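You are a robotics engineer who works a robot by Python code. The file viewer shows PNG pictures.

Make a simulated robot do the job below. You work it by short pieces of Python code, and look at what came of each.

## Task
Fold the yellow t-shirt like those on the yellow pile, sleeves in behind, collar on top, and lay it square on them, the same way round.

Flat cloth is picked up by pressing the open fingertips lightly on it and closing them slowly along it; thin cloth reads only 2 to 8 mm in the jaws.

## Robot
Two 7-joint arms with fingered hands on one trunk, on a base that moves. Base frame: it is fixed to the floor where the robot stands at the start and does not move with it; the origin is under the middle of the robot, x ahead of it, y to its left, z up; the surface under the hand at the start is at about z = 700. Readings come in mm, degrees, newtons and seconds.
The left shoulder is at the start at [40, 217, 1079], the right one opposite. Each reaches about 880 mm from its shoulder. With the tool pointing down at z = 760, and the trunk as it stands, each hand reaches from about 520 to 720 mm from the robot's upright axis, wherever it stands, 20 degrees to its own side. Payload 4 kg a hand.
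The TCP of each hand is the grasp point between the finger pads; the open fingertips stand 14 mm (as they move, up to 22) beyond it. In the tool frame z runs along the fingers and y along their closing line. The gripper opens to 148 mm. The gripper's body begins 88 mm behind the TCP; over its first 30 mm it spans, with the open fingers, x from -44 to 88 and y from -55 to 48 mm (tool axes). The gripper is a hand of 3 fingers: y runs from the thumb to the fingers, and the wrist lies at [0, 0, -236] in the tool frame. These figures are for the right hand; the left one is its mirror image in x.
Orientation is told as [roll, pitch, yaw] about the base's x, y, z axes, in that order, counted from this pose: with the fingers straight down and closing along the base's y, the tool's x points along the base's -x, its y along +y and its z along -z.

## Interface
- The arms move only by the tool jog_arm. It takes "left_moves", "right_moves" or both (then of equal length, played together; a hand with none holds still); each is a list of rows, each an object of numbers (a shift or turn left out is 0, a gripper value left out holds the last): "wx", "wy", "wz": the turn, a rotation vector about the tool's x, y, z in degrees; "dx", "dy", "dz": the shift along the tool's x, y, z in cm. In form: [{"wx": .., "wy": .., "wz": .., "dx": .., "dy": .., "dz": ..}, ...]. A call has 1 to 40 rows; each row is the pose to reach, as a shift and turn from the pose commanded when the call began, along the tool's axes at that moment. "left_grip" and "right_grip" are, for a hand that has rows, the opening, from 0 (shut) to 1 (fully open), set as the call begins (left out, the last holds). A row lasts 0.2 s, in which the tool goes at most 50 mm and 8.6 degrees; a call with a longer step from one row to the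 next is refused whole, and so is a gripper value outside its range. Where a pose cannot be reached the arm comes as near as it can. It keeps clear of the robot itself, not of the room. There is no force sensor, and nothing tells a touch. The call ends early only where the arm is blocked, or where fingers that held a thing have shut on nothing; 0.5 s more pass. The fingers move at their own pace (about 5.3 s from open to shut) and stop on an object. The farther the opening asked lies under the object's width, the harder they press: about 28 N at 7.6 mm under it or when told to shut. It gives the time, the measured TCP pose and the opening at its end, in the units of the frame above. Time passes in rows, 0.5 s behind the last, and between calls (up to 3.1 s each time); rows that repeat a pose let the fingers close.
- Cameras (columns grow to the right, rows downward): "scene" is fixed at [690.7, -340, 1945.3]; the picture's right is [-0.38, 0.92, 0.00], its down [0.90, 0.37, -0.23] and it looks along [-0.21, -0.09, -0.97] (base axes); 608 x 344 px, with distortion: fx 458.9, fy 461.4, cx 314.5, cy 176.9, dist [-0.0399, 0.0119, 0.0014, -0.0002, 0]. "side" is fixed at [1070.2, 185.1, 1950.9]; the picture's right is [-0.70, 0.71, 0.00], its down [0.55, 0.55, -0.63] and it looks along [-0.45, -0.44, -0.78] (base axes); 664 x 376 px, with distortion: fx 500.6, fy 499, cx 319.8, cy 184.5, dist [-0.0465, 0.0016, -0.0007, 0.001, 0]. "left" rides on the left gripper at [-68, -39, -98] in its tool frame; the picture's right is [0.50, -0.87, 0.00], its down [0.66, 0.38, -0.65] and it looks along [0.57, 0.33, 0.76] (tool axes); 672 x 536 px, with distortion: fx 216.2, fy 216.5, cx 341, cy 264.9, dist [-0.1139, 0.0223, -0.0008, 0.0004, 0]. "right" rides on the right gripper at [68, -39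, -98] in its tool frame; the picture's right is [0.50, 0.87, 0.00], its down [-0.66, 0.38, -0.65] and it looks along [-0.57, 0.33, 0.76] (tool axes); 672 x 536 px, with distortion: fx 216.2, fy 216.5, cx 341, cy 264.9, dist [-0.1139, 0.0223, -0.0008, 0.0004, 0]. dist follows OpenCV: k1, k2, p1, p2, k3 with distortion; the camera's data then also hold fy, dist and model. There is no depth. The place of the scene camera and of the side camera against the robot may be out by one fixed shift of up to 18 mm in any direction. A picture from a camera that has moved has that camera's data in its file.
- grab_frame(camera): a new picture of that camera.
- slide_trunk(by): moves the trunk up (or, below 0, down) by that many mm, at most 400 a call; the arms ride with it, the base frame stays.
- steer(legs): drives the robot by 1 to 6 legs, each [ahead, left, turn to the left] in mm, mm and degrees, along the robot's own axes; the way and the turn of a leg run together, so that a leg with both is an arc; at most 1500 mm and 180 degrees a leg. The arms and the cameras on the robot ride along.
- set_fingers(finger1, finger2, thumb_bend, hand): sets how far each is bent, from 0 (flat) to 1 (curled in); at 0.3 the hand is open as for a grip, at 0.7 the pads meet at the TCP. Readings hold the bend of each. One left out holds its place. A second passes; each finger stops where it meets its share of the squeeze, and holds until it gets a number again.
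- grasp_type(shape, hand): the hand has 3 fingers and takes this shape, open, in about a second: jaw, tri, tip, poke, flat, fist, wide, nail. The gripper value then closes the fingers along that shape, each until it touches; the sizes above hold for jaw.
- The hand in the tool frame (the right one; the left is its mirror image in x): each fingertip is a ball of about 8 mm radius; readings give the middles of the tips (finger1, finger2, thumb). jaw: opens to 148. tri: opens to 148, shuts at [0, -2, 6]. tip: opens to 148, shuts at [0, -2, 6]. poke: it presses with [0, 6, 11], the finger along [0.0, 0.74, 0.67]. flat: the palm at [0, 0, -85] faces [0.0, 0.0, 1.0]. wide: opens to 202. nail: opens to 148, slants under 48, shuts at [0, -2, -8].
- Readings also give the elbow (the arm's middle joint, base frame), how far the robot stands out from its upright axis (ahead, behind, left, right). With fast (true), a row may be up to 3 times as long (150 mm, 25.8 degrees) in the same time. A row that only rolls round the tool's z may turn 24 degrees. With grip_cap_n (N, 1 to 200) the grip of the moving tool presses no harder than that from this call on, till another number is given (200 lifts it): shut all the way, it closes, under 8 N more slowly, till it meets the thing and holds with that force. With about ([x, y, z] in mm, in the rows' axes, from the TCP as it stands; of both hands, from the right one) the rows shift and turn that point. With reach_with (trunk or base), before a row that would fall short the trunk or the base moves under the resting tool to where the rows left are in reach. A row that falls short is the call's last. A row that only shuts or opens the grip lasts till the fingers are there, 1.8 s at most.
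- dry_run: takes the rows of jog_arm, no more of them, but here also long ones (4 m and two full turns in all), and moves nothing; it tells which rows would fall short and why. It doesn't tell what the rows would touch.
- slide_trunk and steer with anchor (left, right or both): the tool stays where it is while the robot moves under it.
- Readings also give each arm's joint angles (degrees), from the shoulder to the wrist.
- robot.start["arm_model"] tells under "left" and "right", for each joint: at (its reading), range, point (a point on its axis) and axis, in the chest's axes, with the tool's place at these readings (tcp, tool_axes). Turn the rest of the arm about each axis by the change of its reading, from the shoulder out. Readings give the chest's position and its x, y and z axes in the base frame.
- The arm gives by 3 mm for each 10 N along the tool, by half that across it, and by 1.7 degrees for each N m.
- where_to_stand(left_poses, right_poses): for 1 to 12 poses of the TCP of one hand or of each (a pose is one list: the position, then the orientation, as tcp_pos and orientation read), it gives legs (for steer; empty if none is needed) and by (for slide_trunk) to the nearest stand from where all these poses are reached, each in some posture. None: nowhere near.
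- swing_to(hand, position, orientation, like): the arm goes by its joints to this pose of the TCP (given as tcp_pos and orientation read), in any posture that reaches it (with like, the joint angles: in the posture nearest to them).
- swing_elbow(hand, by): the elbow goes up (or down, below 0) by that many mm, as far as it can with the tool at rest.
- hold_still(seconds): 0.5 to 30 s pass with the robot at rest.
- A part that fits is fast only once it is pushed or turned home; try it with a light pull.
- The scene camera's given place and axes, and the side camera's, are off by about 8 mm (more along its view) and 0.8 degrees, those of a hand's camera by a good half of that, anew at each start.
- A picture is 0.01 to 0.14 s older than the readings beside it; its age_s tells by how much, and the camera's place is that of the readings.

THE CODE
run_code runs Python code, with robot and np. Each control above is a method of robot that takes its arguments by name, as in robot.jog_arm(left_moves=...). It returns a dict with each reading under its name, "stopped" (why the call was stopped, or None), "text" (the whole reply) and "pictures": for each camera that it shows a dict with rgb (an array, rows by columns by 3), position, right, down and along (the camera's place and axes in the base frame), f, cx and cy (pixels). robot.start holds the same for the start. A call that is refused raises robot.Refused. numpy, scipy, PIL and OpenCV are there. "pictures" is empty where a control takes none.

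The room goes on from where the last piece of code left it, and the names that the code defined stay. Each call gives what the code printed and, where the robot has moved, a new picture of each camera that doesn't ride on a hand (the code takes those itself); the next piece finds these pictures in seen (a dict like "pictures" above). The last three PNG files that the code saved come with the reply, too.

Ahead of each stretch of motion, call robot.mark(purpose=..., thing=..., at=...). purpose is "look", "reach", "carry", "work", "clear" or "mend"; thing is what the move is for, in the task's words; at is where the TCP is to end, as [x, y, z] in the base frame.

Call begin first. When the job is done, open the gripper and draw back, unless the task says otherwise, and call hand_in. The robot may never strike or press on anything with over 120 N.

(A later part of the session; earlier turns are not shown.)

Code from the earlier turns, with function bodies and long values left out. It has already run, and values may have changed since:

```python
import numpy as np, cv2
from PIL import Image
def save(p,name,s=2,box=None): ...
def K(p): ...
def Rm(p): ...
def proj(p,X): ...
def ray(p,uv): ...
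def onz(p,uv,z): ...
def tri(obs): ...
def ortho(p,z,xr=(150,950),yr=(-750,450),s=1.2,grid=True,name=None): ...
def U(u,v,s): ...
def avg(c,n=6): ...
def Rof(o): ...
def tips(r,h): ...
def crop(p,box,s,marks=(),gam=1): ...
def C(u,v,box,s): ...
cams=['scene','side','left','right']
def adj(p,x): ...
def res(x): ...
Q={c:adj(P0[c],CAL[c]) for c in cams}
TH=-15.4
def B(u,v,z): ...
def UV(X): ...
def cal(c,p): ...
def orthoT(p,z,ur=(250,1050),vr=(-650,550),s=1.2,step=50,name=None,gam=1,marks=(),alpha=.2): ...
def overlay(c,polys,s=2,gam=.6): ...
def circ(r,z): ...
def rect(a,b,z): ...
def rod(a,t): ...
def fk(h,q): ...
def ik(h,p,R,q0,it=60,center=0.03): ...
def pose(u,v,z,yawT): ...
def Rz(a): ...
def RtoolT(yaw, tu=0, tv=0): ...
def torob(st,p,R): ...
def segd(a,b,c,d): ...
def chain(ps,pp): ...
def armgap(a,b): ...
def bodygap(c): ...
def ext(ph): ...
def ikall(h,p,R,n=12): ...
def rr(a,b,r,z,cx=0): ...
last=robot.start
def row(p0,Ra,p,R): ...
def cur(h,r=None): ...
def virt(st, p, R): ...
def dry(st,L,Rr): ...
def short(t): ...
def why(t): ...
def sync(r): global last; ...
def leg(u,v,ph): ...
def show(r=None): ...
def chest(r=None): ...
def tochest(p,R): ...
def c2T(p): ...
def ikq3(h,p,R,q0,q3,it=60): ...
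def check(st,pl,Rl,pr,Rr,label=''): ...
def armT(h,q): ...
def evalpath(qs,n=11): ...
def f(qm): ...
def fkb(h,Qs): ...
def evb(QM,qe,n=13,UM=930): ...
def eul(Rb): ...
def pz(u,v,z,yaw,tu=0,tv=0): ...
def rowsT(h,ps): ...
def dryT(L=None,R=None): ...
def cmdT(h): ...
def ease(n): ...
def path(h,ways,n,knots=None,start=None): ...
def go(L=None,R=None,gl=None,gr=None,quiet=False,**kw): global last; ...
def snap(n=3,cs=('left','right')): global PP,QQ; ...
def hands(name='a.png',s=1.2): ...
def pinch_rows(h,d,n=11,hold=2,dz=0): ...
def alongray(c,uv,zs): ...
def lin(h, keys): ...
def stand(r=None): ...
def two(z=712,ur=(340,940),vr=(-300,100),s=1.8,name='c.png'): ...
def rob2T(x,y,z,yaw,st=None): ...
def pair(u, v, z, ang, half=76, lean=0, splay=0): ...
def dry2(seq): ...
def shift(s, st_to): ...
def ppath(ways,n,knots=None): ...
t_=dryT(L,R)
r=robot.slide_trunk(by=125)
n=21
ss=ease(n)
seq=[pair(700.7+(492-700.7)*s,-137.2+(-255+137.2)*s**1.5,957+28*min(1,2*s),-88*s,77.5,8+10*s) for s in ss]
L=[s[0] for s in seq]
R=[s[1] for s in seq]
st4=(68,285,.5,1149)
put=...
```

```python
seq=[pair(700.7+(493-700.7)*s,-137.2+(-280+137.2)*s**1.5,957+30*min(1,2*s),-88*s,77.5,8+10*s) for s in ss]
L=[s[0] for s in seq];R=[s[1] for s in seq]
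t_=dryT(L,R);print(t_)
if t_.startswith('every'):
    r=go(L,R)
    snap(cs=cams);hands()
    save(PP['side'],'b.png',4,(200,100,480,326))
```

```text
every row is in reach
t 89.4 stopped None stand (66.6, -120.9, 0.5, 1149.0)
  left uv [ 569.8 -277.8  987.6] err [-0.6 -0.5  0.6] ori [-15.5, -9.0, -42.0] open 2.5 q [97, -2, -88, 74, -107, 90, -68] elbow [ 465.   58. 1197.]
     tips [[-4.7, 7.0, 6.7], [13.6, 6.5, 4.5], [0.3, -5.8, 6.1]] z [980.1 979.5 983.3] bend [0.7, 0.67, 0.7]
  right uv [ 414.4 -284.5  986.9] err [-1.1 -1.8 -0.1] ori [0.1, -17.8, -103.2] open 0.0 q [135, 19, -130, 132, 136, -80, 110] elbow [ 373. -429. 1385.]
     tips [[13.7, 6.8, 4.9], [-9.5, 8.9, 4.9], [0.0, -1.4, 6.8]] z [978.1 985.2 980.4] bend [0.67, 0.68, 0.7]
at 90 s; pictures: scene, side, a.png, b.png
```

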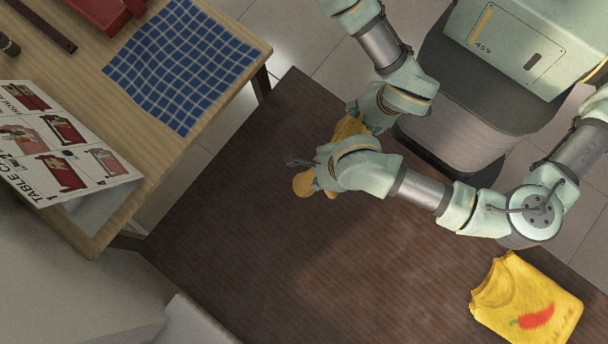

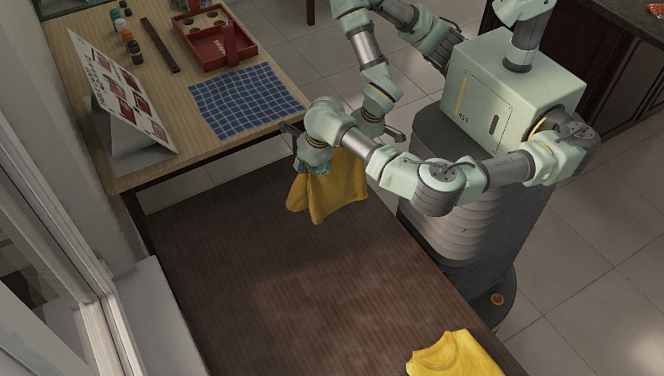

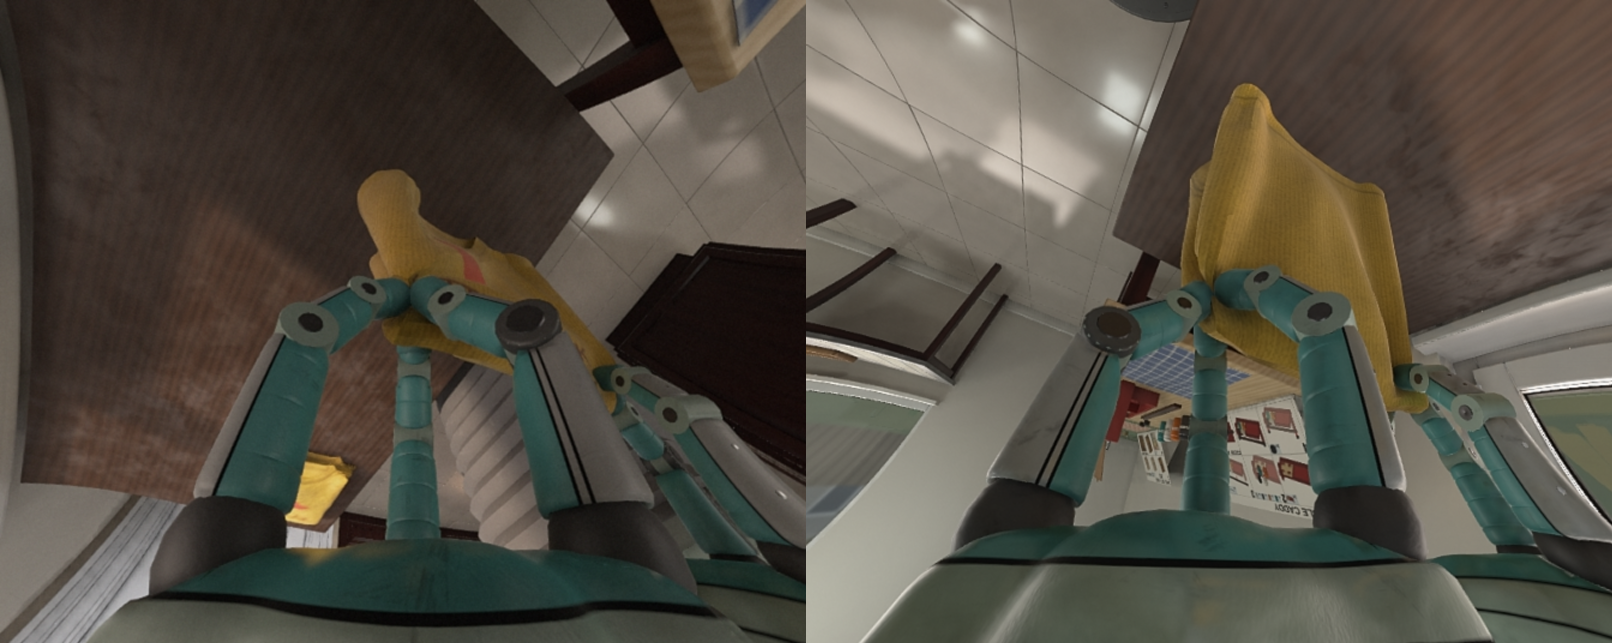

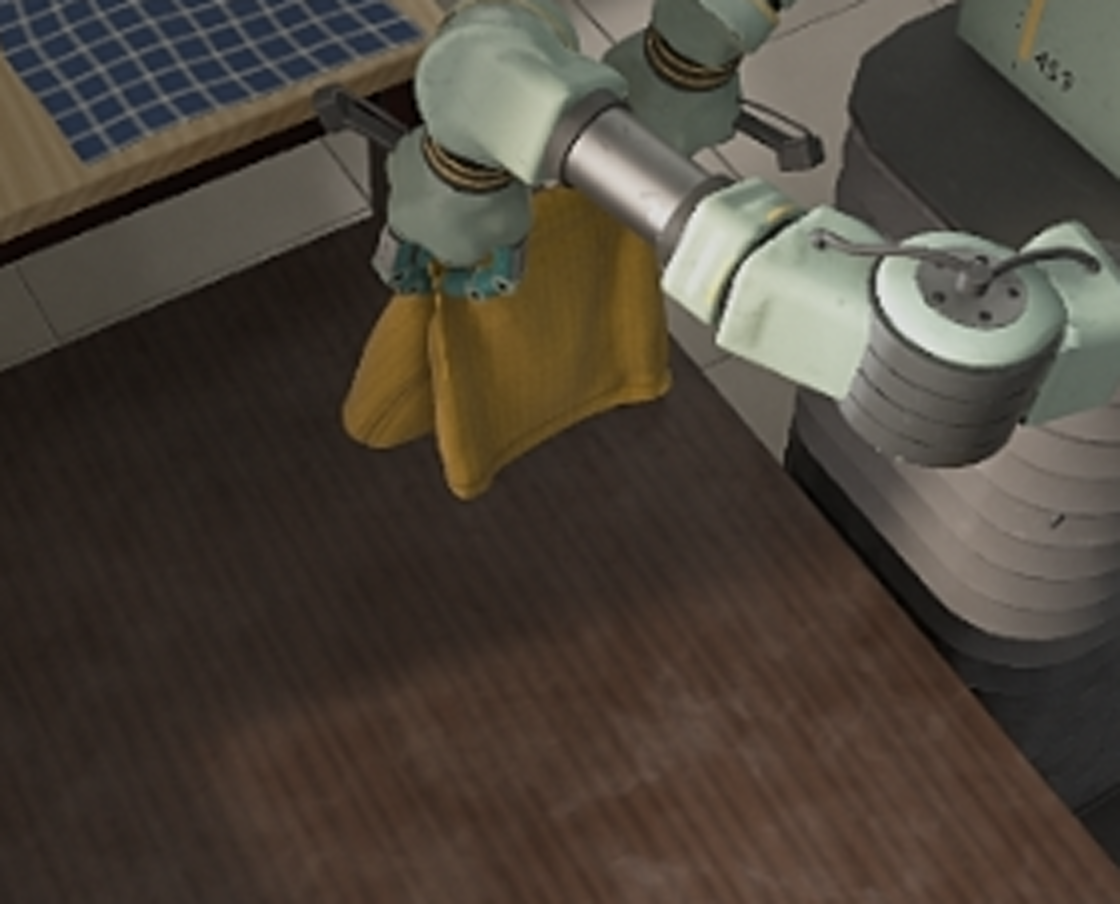

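```python
for uv in (U(5,175,2),U(175,335,2),U(275,440,2),U(425,655,2),U(520,745,2),U(615,820,2)): print(UV(onz(Q['left'],uv,0)).round())
st4=(66.6,305,.5,1149)
put=[shift(pair(490-(v-215)*.035,v,z,-88,77.5,ln),st4) for v,z,ln in ((165,945,18),(250,890,18),(320,828,18),(404,768,15))]
print(dry2(put))
```

```text
[ 912. 1454.    0.]
[ 616. 1473.    0.]
[ 275. 1457.    0.]
[-876. 1716.    0.]
[-1926.  1775.     0.]
[-3682.  1782.     0.]
every row is in reach
at 90 s; pictures: scene, side
```

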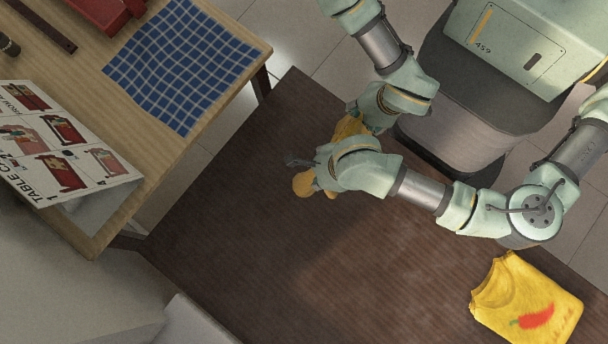

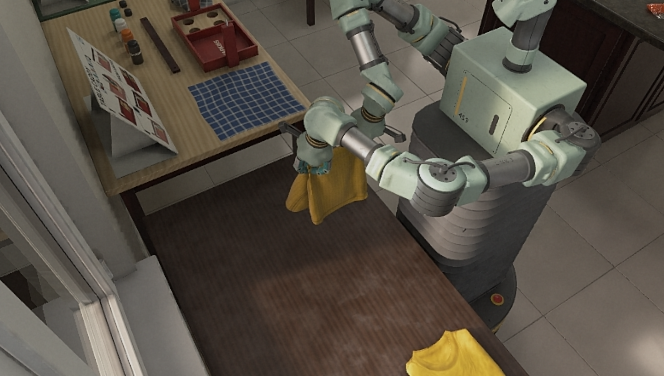

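```python
st=stand();last['robot x, y, heading']=list(B(st[0],st[1],0)[:2])+[st[2]+TH]
l=leg(66,300,st[2]);print(l)
r=robot.steer(legs=[l]);sync(r);show()
snap(cs=cams);hands()
save(PP['side'],'b.png',4,(330,180,610,376))
a=orthoT(QQ['right'],742,(330,650),(120,480),2.2,20);b=orthoT(QQ['left'],742,(330,650),(120,480),2.2,20)
Image.fromarray(np.hstack([a,b])).save('c.png')
```

```text
[3.0730216374271, 420.88920933900874, 0.0]
t 92.8 stopped None stand (66.0, 302.9, 0.4, 1149.0)
  left uv [569.4 146.4 988.3] err [0. 0. 0.] ori [-15.5, -9.1, -41.9] open 2.5 q [97, -2, -88, 74, -107, 90, -68] elbow [ 465.  481. 1197.]
     tips [[-4.7, 7.0, 6.7], [13.6, 6.5, 4.5], [0.3, -5.8, 6.1]] z [980.8 980.2 984. ] bend [0.7, 0.67, 0.7]
  right uv [414.5 139.7 987.7] err [0. 0. 0.] ori [0.1, -17.9, -103.2] open 0.0 q [135, 19, -130, 131, 136, -80, 110] elbow [ 372.   -6. 1385.]
     tips [[13.7, 6.8, 4.9], [-9.5, 8.9, 4.9], [0.0, -1.4, 6.8]] z [978.8 986.  981.2] bend [0.67, 0.68, 0.7]
at 96 s; pictures: scene, side, a.png, b.png, c.png
```

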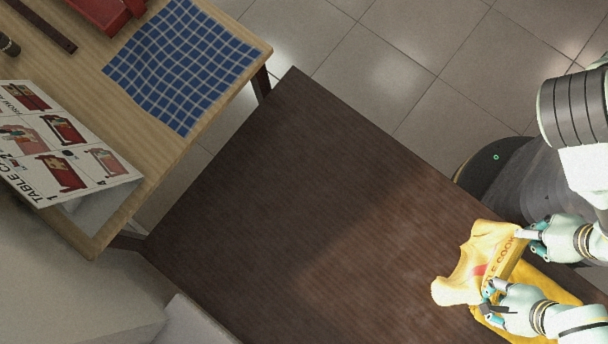

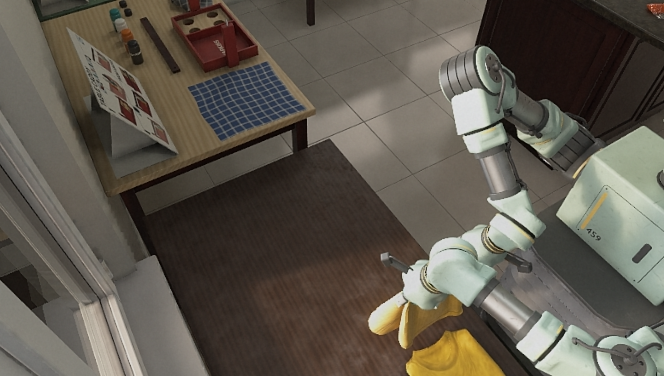

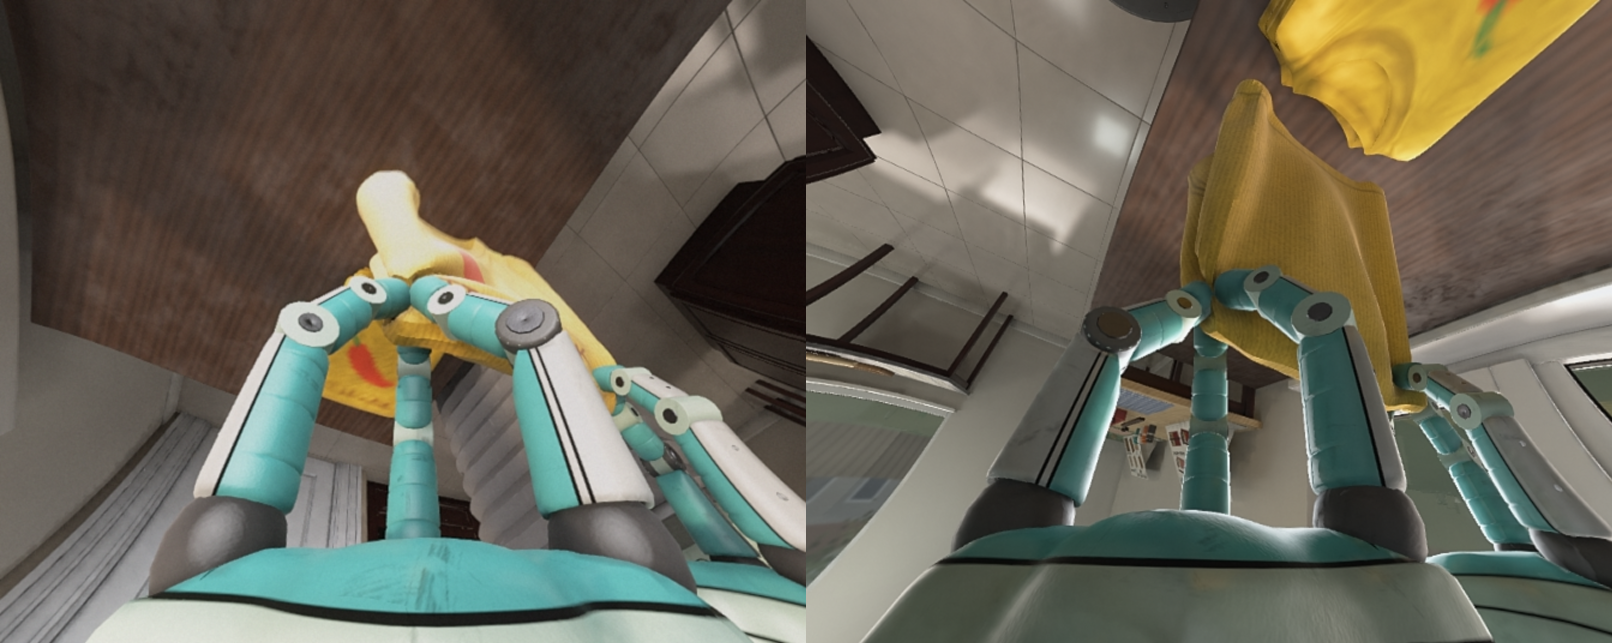

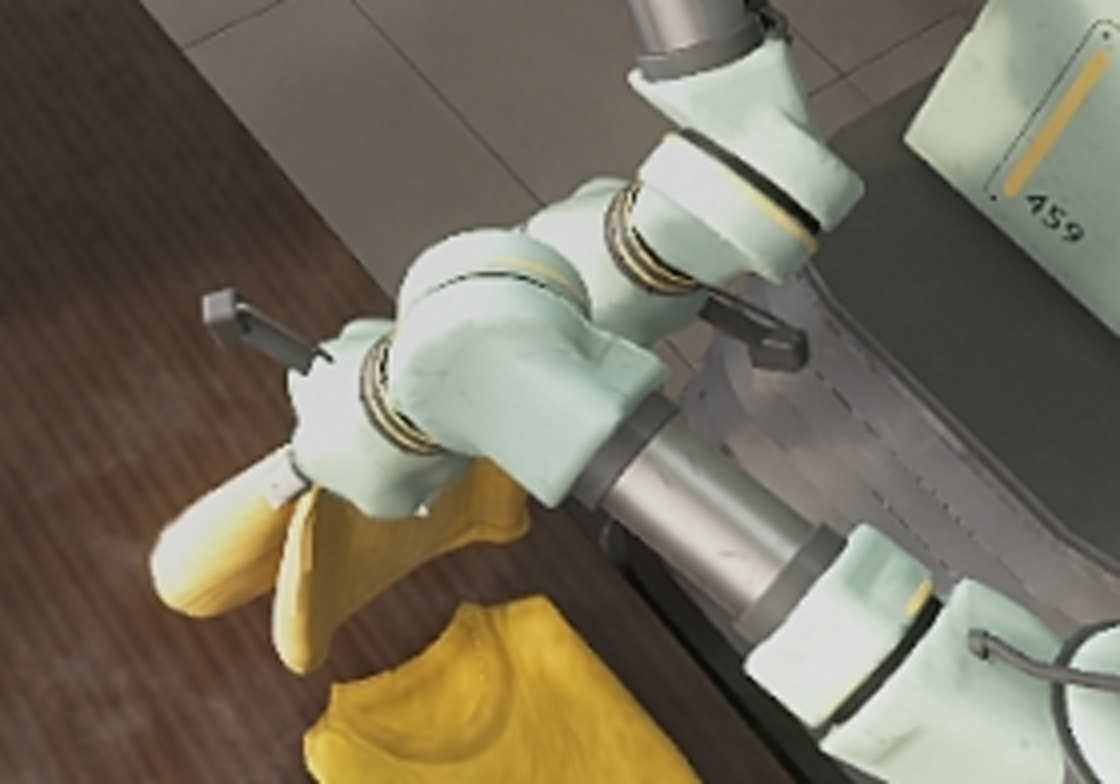

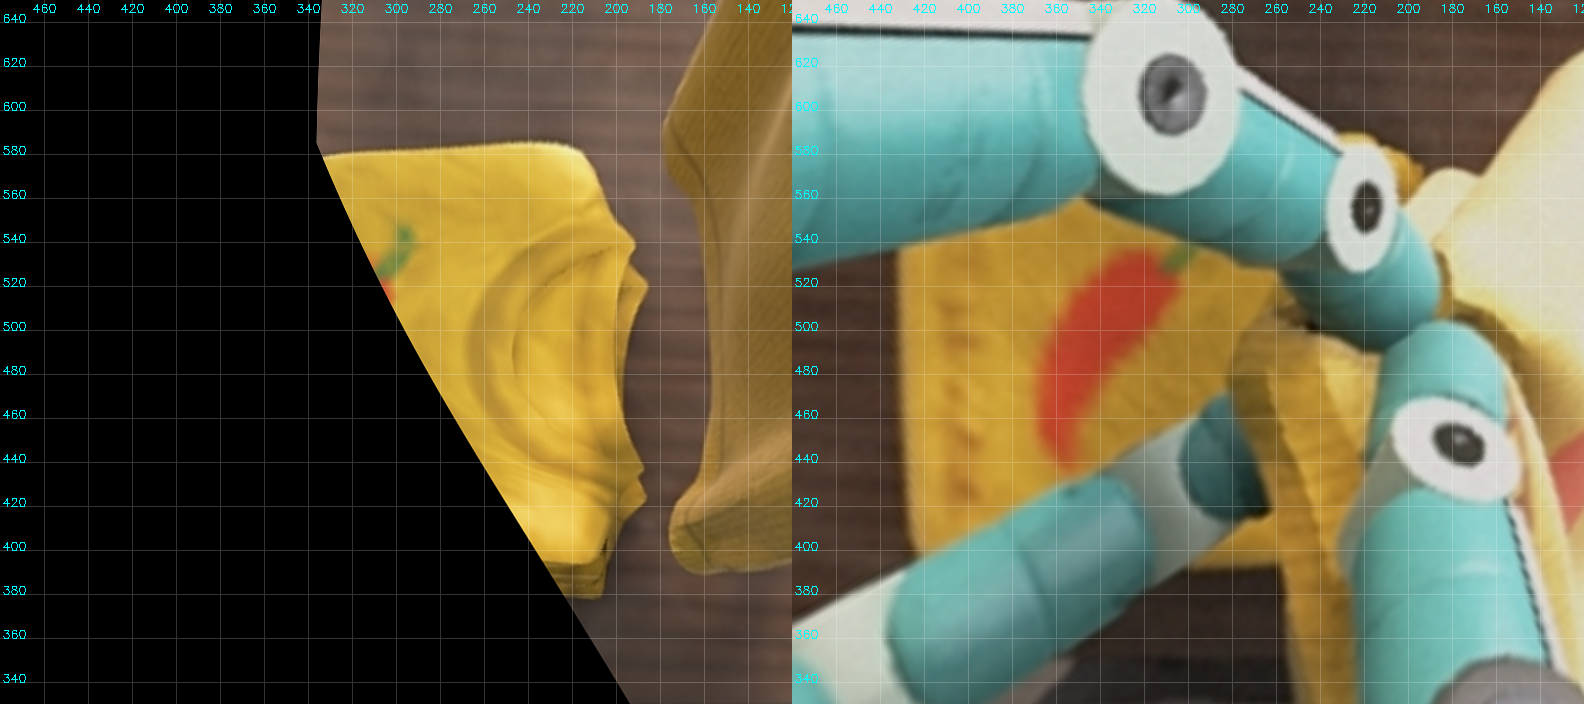

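```python
for n,ob in {'hemfar':dict(right=U(1378-806,187,1.2),side=C(302,670,(330,180),4)),'hemnear':dict(right=U(1250-806,82,1.2),side=C(522,535,(330,180),4))}.items():
    X,e=tri([(QQ[c],uv) for c,uv in ob.items()]);print(n,UV(X).round(),e)
save(PP['scene'],'a.png',6,(410,190,608,344));Image.fromarray(crop(PP['left'],(240,110,560,380),4,gam=1.3)).save('b.png')
```

```text
hemfar [566. 181. 769.] [1.4, 1.4]
hemnear [396. 178. 771.] [2.1, 2.1]
at 96 s; pictures: a.png, b.png
```

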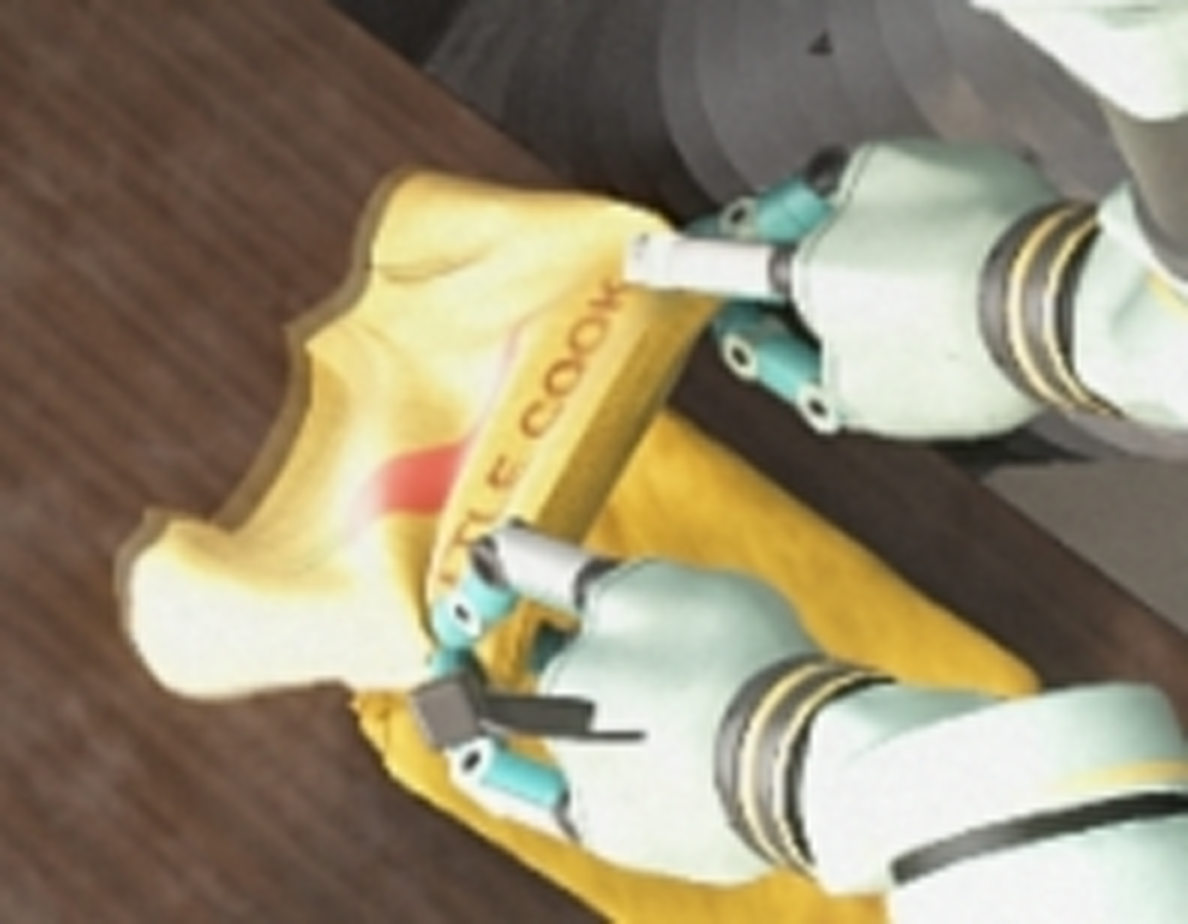

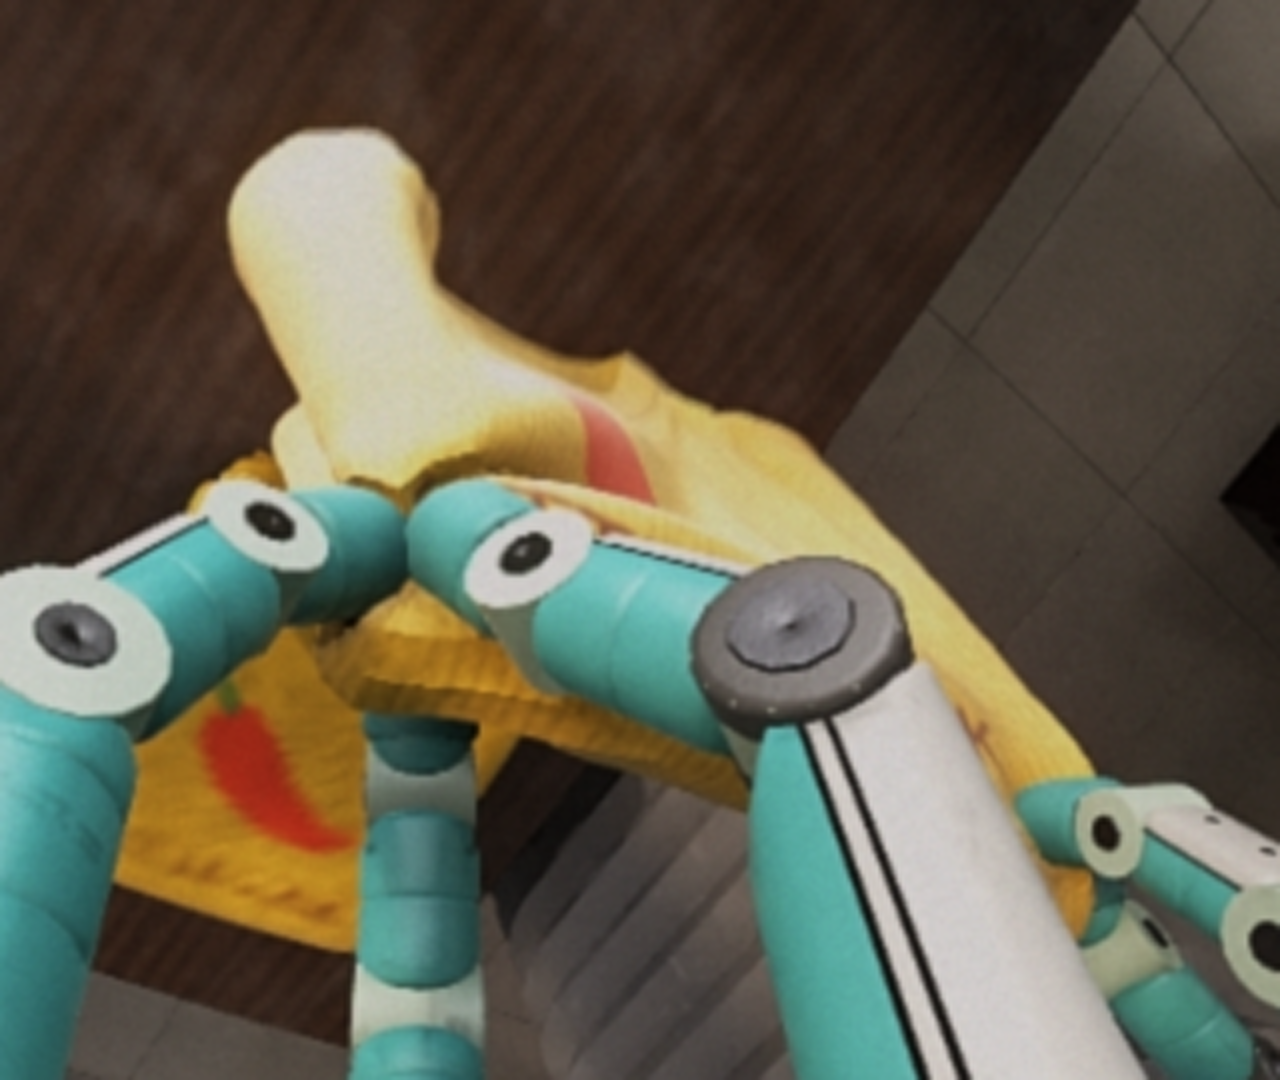

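```python
def pp_(v,z,ln=18,du=0): return pair(490-(v-215)*.03+du,v,z,-88,77.5,ln)
robot.mark(purpose='carry',thing='folded yellow t-shirt onto the yellow pile',at=B(484,404,770).round().tolist())
L,R=ppath([pp_(150,952),pp_(195,935),pp_(255,897),pp_(300,861)],15,[0,.2,.43,.75,1])
t_=dryT(L+[pp_(404,770)[0]],R+[pp_(404,770)[1]]);print(t_)
if t_.startswith('every'):
    r=go(L,R)
    snap(cs=cams);hands()
    save(PP['side'],'b.png',5,(360,220,580,376));save(PP['scene'],'c.png',6,(410,190,608,344))
```

```text
every row is in reach
t 100.0 stopped None stand (66.2, 303.7, 0.4, 1149.5)
  left uv [564.8 301.7 861. ] err [-0.1 -1.   0. ] ori [-15.7, -9.0, -42.3] open 2.5 q [85, 22, -95, 96, -113, 79, -68] elbow [ 452.  631. 1119.]
     tips [[-4.7, 7.0, 6.7], [13.6, 6.5, 4.5], [0.3, -5.8, 6.1]] z [853.5 852.9 856.7] bend [0.7, 0.67, 0.7]
  right uv [410.2 296.8 860.7] err [ 0.2 -0.5 -0.3] ori [0.1, -17.9, -103.2] open 0.0 q [113, -8, -126, 113, 127, -75, 126] elbow [ 443.  165. 1274.]
     tips [[13.7, 6.8, 4.9], [-9.5, 8.9, 4.9], [0.0, -1.4, 6.8]] z [851.8 859.  854.2] bend [0.67, 0.68, 0.7]
at 100 s; pictures: scene, side, a.png, b.png, c.png
```

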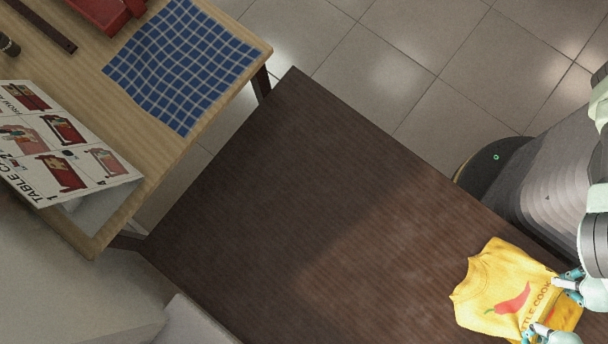

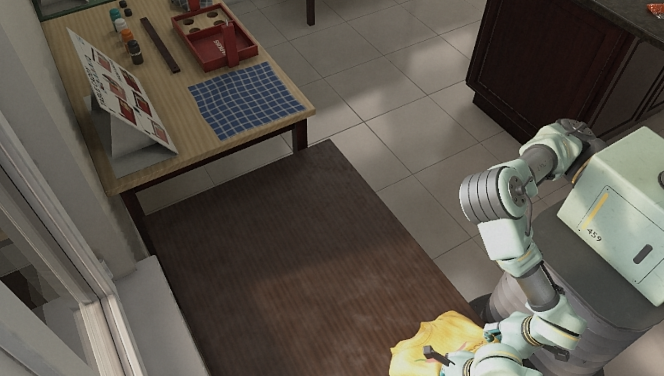

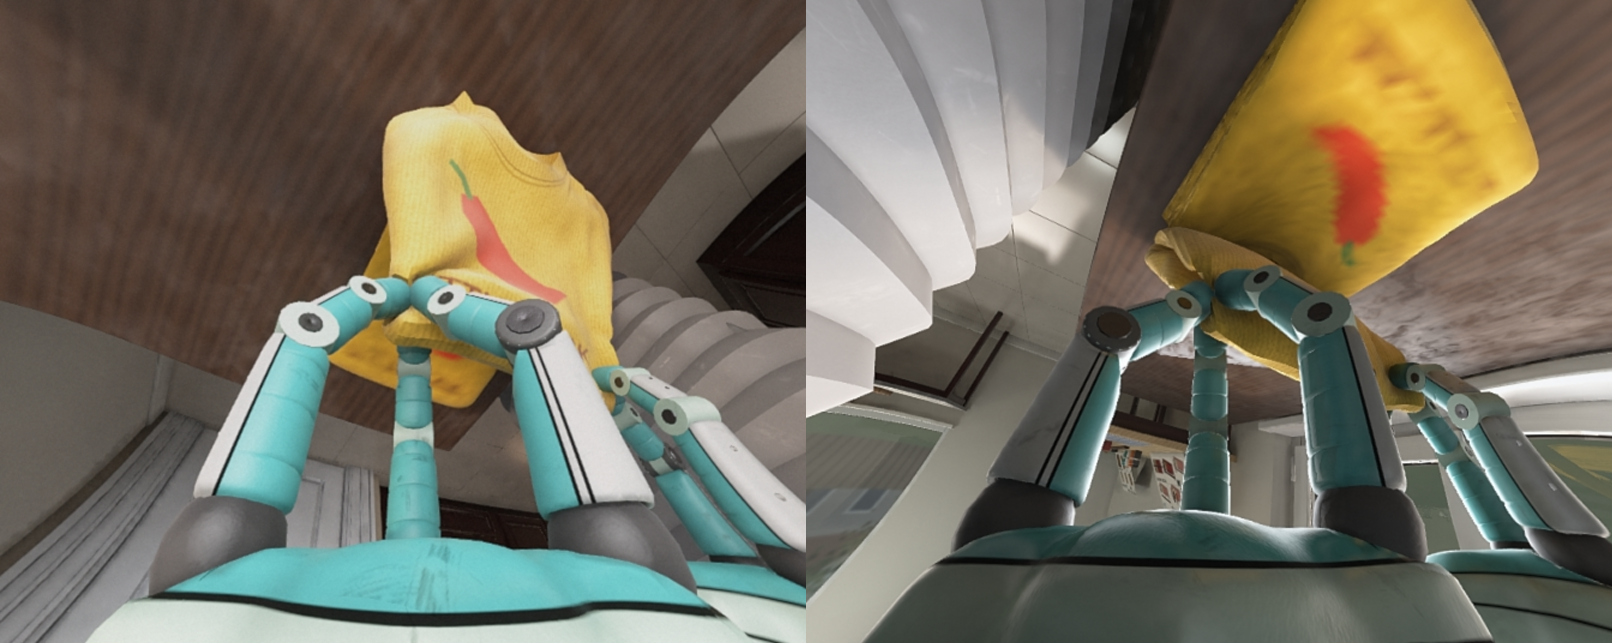

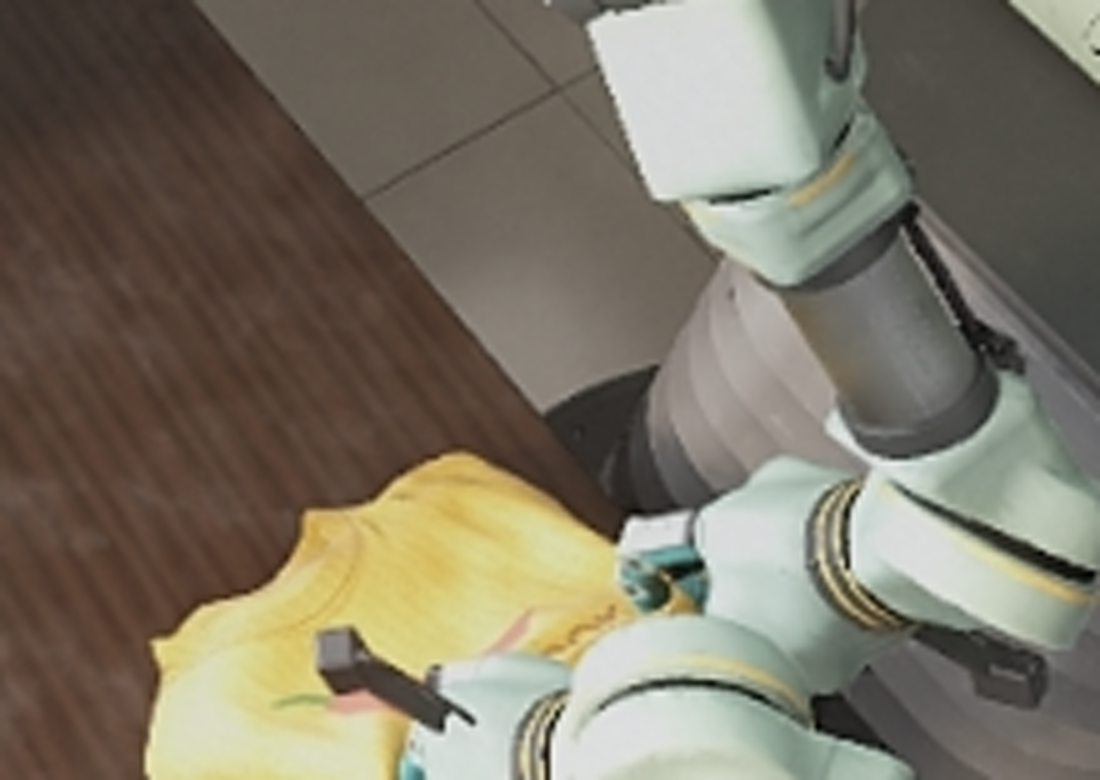

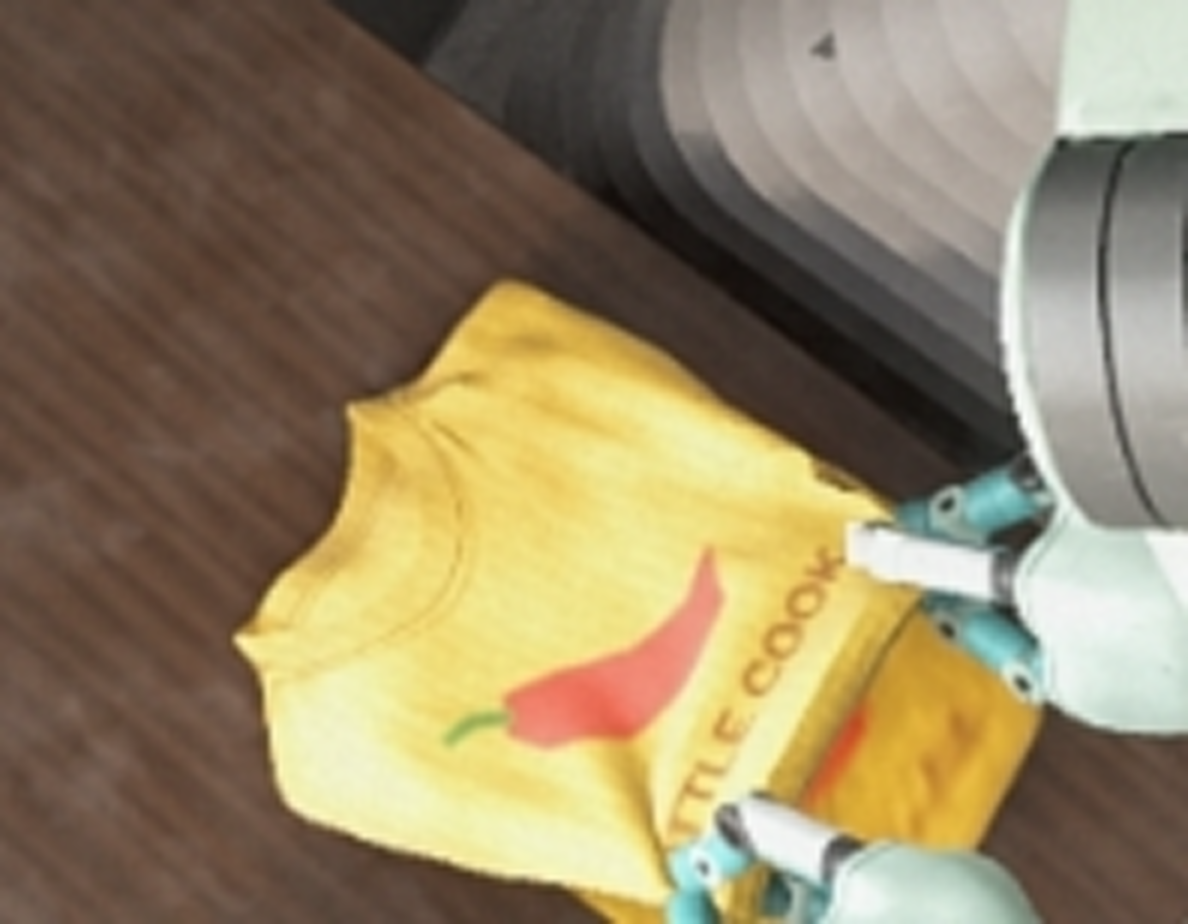

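```python
L,R=ppath([pp_(345,825),pp_(380,795),pp_(398,778)],10,[0,.45,.82,1])
t_=dryT(L,R);print(t_)
PILE=np.array([(393,211),(442,187),(545,188),(586,214),(576,428),(388,424),(393,211)],float)
def onpile(cs=('scene','left'),z=768,name='c.png',gam=1.3):
    ims=[]
    for c in cs:
        im=orthoT(QQ[c],z,(340,640),(130,480),2.2,20,gam=gam)
        cv2.polylines(im,[np.c_[(480-PILE[:,1])*2.2,(640-PILE[:,0])*2.2].round().astype(np.int32)],False,(255,0,255),1);ims.append(im)
    Image.fromarray(np.hstack(ims)).save(name)
if t_.startswith('every'):
    r=go(L,R)
    snap(cs=cams);hands()
    save(PP['scene'],'b.png',6,(410,190,608,344));onpile()
```

```text
every row is in reach
t 102.5 stopped None stand (66.1, 304.6, 0.4, 1148.8)
  left uv [562.2 399.9 777.8] err [ 0.2 -0.9 -0.2] ori [-15.7, -9.0, -42.3] open 2.5 q [77, 34, -97, 97, -115, 72, -76] elbow [ 412.  702. 1072.]
     tips [[-4.7, 7.0, 6.7], [13.6, 6.5, 4.5], [0.3, -5.8, 6.1]] z [770.3 769.7 773.5] bend [0.7, 0.67, 0.7]
  right uv [407.3 395.1 777.9] err [ 0.2 -0.1 -0.1] ori [0.1, -17.9, -103.3] open 0.0 q [89, -17, -117, 90, 123, -96, 134] elbow [ 448.  222. 1131.]
     tips [[13.7, 6.8, 4.9], [-9.5, 8.9, 4.9], [0.0, -1.4, 6.8]] z [769.  776.2 771.4] bend [0.67, 0.68, 0.7]
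at 102 s; pictures: scene, side, a.png, b.png, c.png
```

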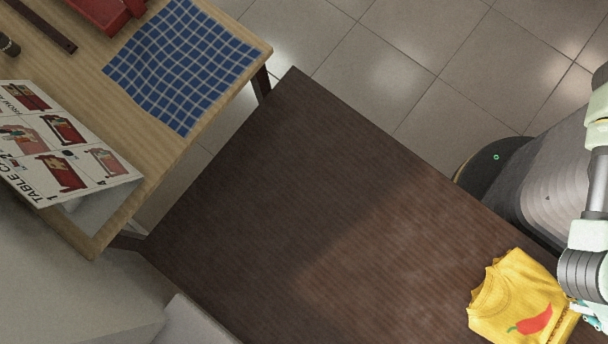

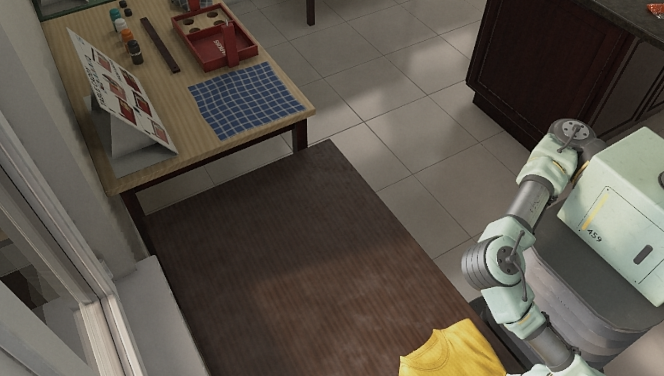

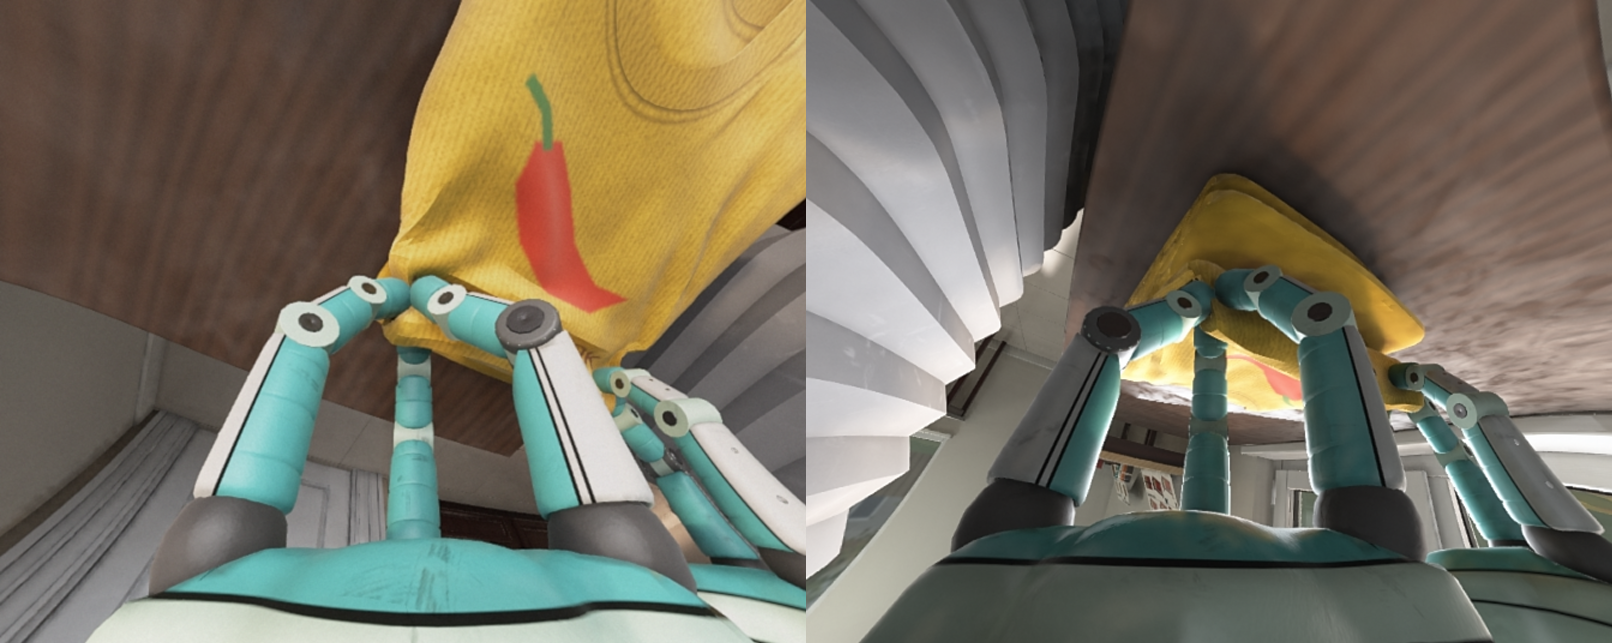

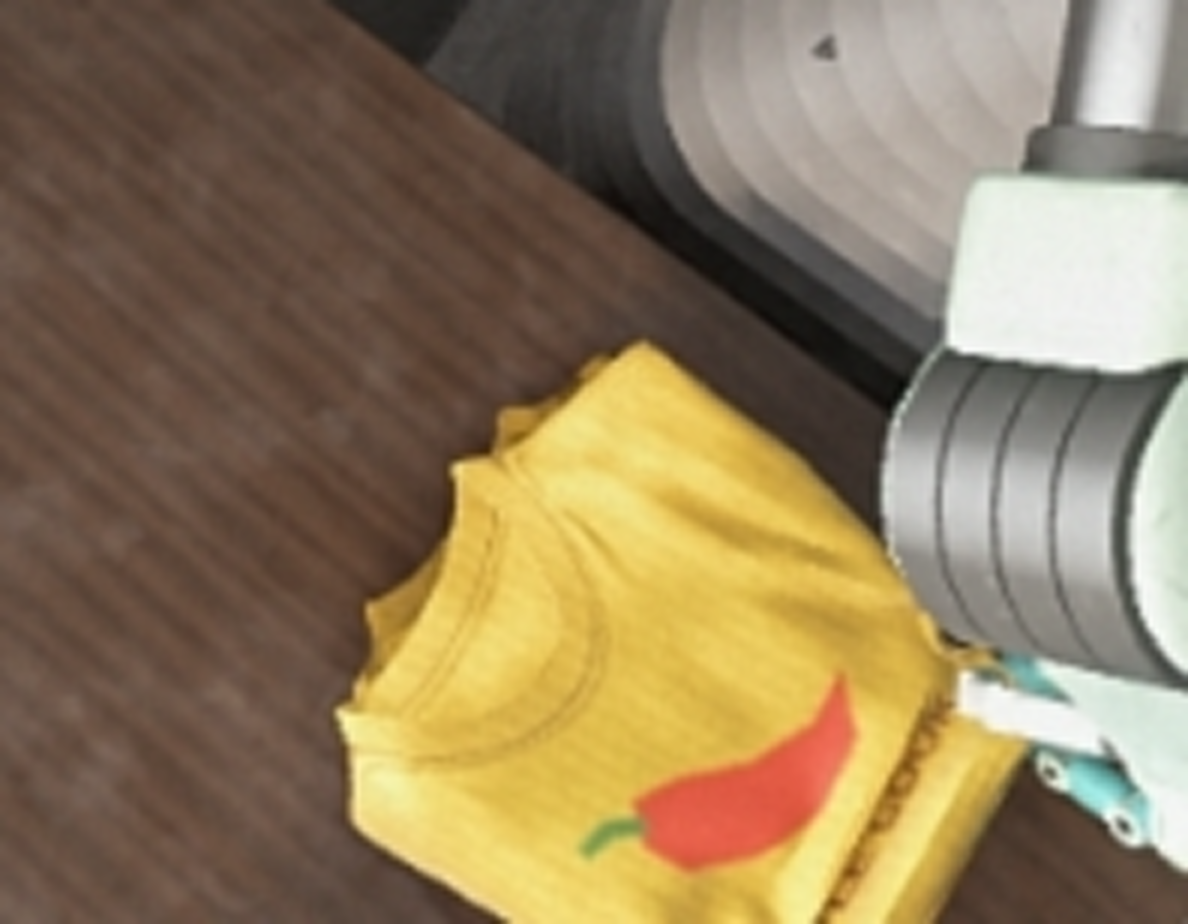

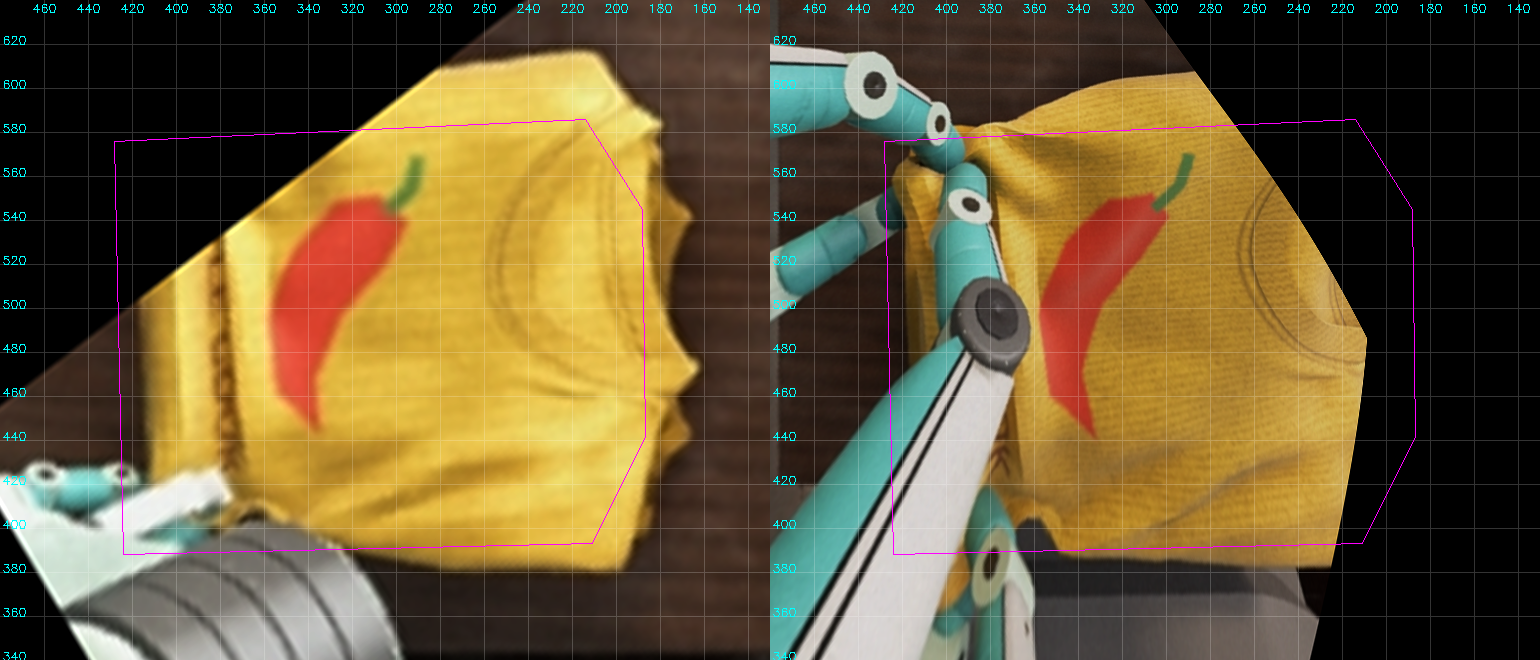

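```python
def pair2(u,v,z,ang,half=77.5,lean=0,sl=0,sr=0,dz=0):
    M=Rz(ang);out=[]
    for sg,yaw,sp in ((1,60,sl),(-1,0,sr)):
        out.append((np.array([u,v,z+sg*dz])+M@[0,sg*(half+6*np.sin(np.radians(sp))),0],M@RtoolT(yaw,lean,-sg*sp)))
    return out
for sl,sr in ((15,15),(20,20),(25,25),(30,25),(30,30)):
  for u in (485,505):
    seq=[pair2(487,330,850,-88,77.5,18,sl*.3,sr*.3),pair2(u,240,940,-88,77.5,15,sl*.7,sr*.7),pair2(u,175,990,-88,77.5,12,sl,sr),pair2(u,200,935,-88,77.5,15,sl,sr),pair2(485,300,861,-88,77.5,18,sl,sr),pair2(480,400,778,-88,77.5,18,sl*.3,sr*.3)]
    print(sl,sr,u,dry2(seq))
Image.fromarray(crop(PP['right'],(230,120,560,380),4,gam=.8)).save('a.png');save(PP['side'],'b.png',8,(385,300,520,376))
```

```text
15 15 485 every row is in reach
15 15 505 every row is in reach
20 20 485 right row 3, 4  row 3: joint 4 at its end (1 is at the shoulder) short by 20.0 mm and 2.0 degrees another posture of the arm reaches the last pose
20 20 505 every row is in reach
25 25 485 right row 3, 4  row 3: joint 4 at its end (1 is at the shoulder) short by 41.0 mm and 4.0 degrees another posture of the arm reaches the last pose
25 25 505 left row 3  row 3: joint 2 at its end (1 is at the shoulder) short by 4.0 mm and 1.0 degrees another posture of the arm reaches the last pose | right row 3, 4  row 3: joint 4 at its end (1 is at the shoulder) short by 21.0 mm and 2.0 degrees another posture of the arm reaches the last pose
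30 25 485 left row 3  row 3: joint 2 at its end (1 is at the shoulder) short by 4.0 mm and 1.0 degrees another posture of the arm reaches the last pose | right row 3, 4  row 3: joint 4 at its end (1 is at the shoulder) short by 41.0 mm and 4.0 degrees another posture of the arm reaches the last pose
30 25 505 left row 3, 4  row 3: the arm is stretched short by 27.0 mm and 3.0 degrees another posture of the arm reaches the last pose | right row 3, 4  row 3: joint 4 at its end (1 is at the shoulder) short by 21.0 mm and 2.0 degrees another posture of the arm reaches the last pose
30 30 485 left row 3  row 3: joint 2 at its end (1 is at the shoulder) short by 4.0 mm and 1.0 degrees another posture of the arm reaches the last pose | right row 3, 4, 5  row 3: joint 4 at its end (1 is at the shoulder) short by 57.0 mm and 7.0 degrees another posture of the arm reaches the last pose
30 30 505 left row 3, 4  row 3: the arm is stretched short by 27.0 mm and 3.0 degrees another posture of the arm reaches the last pose | right row 3, 4  row 3: joint 4 at its end (1 is at the shoulder) short by 40.0 mm and 5.0 degrees another posture of the arm reaches the last pose
at 102 s; pictures: scene, side, a.png, b.png
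```

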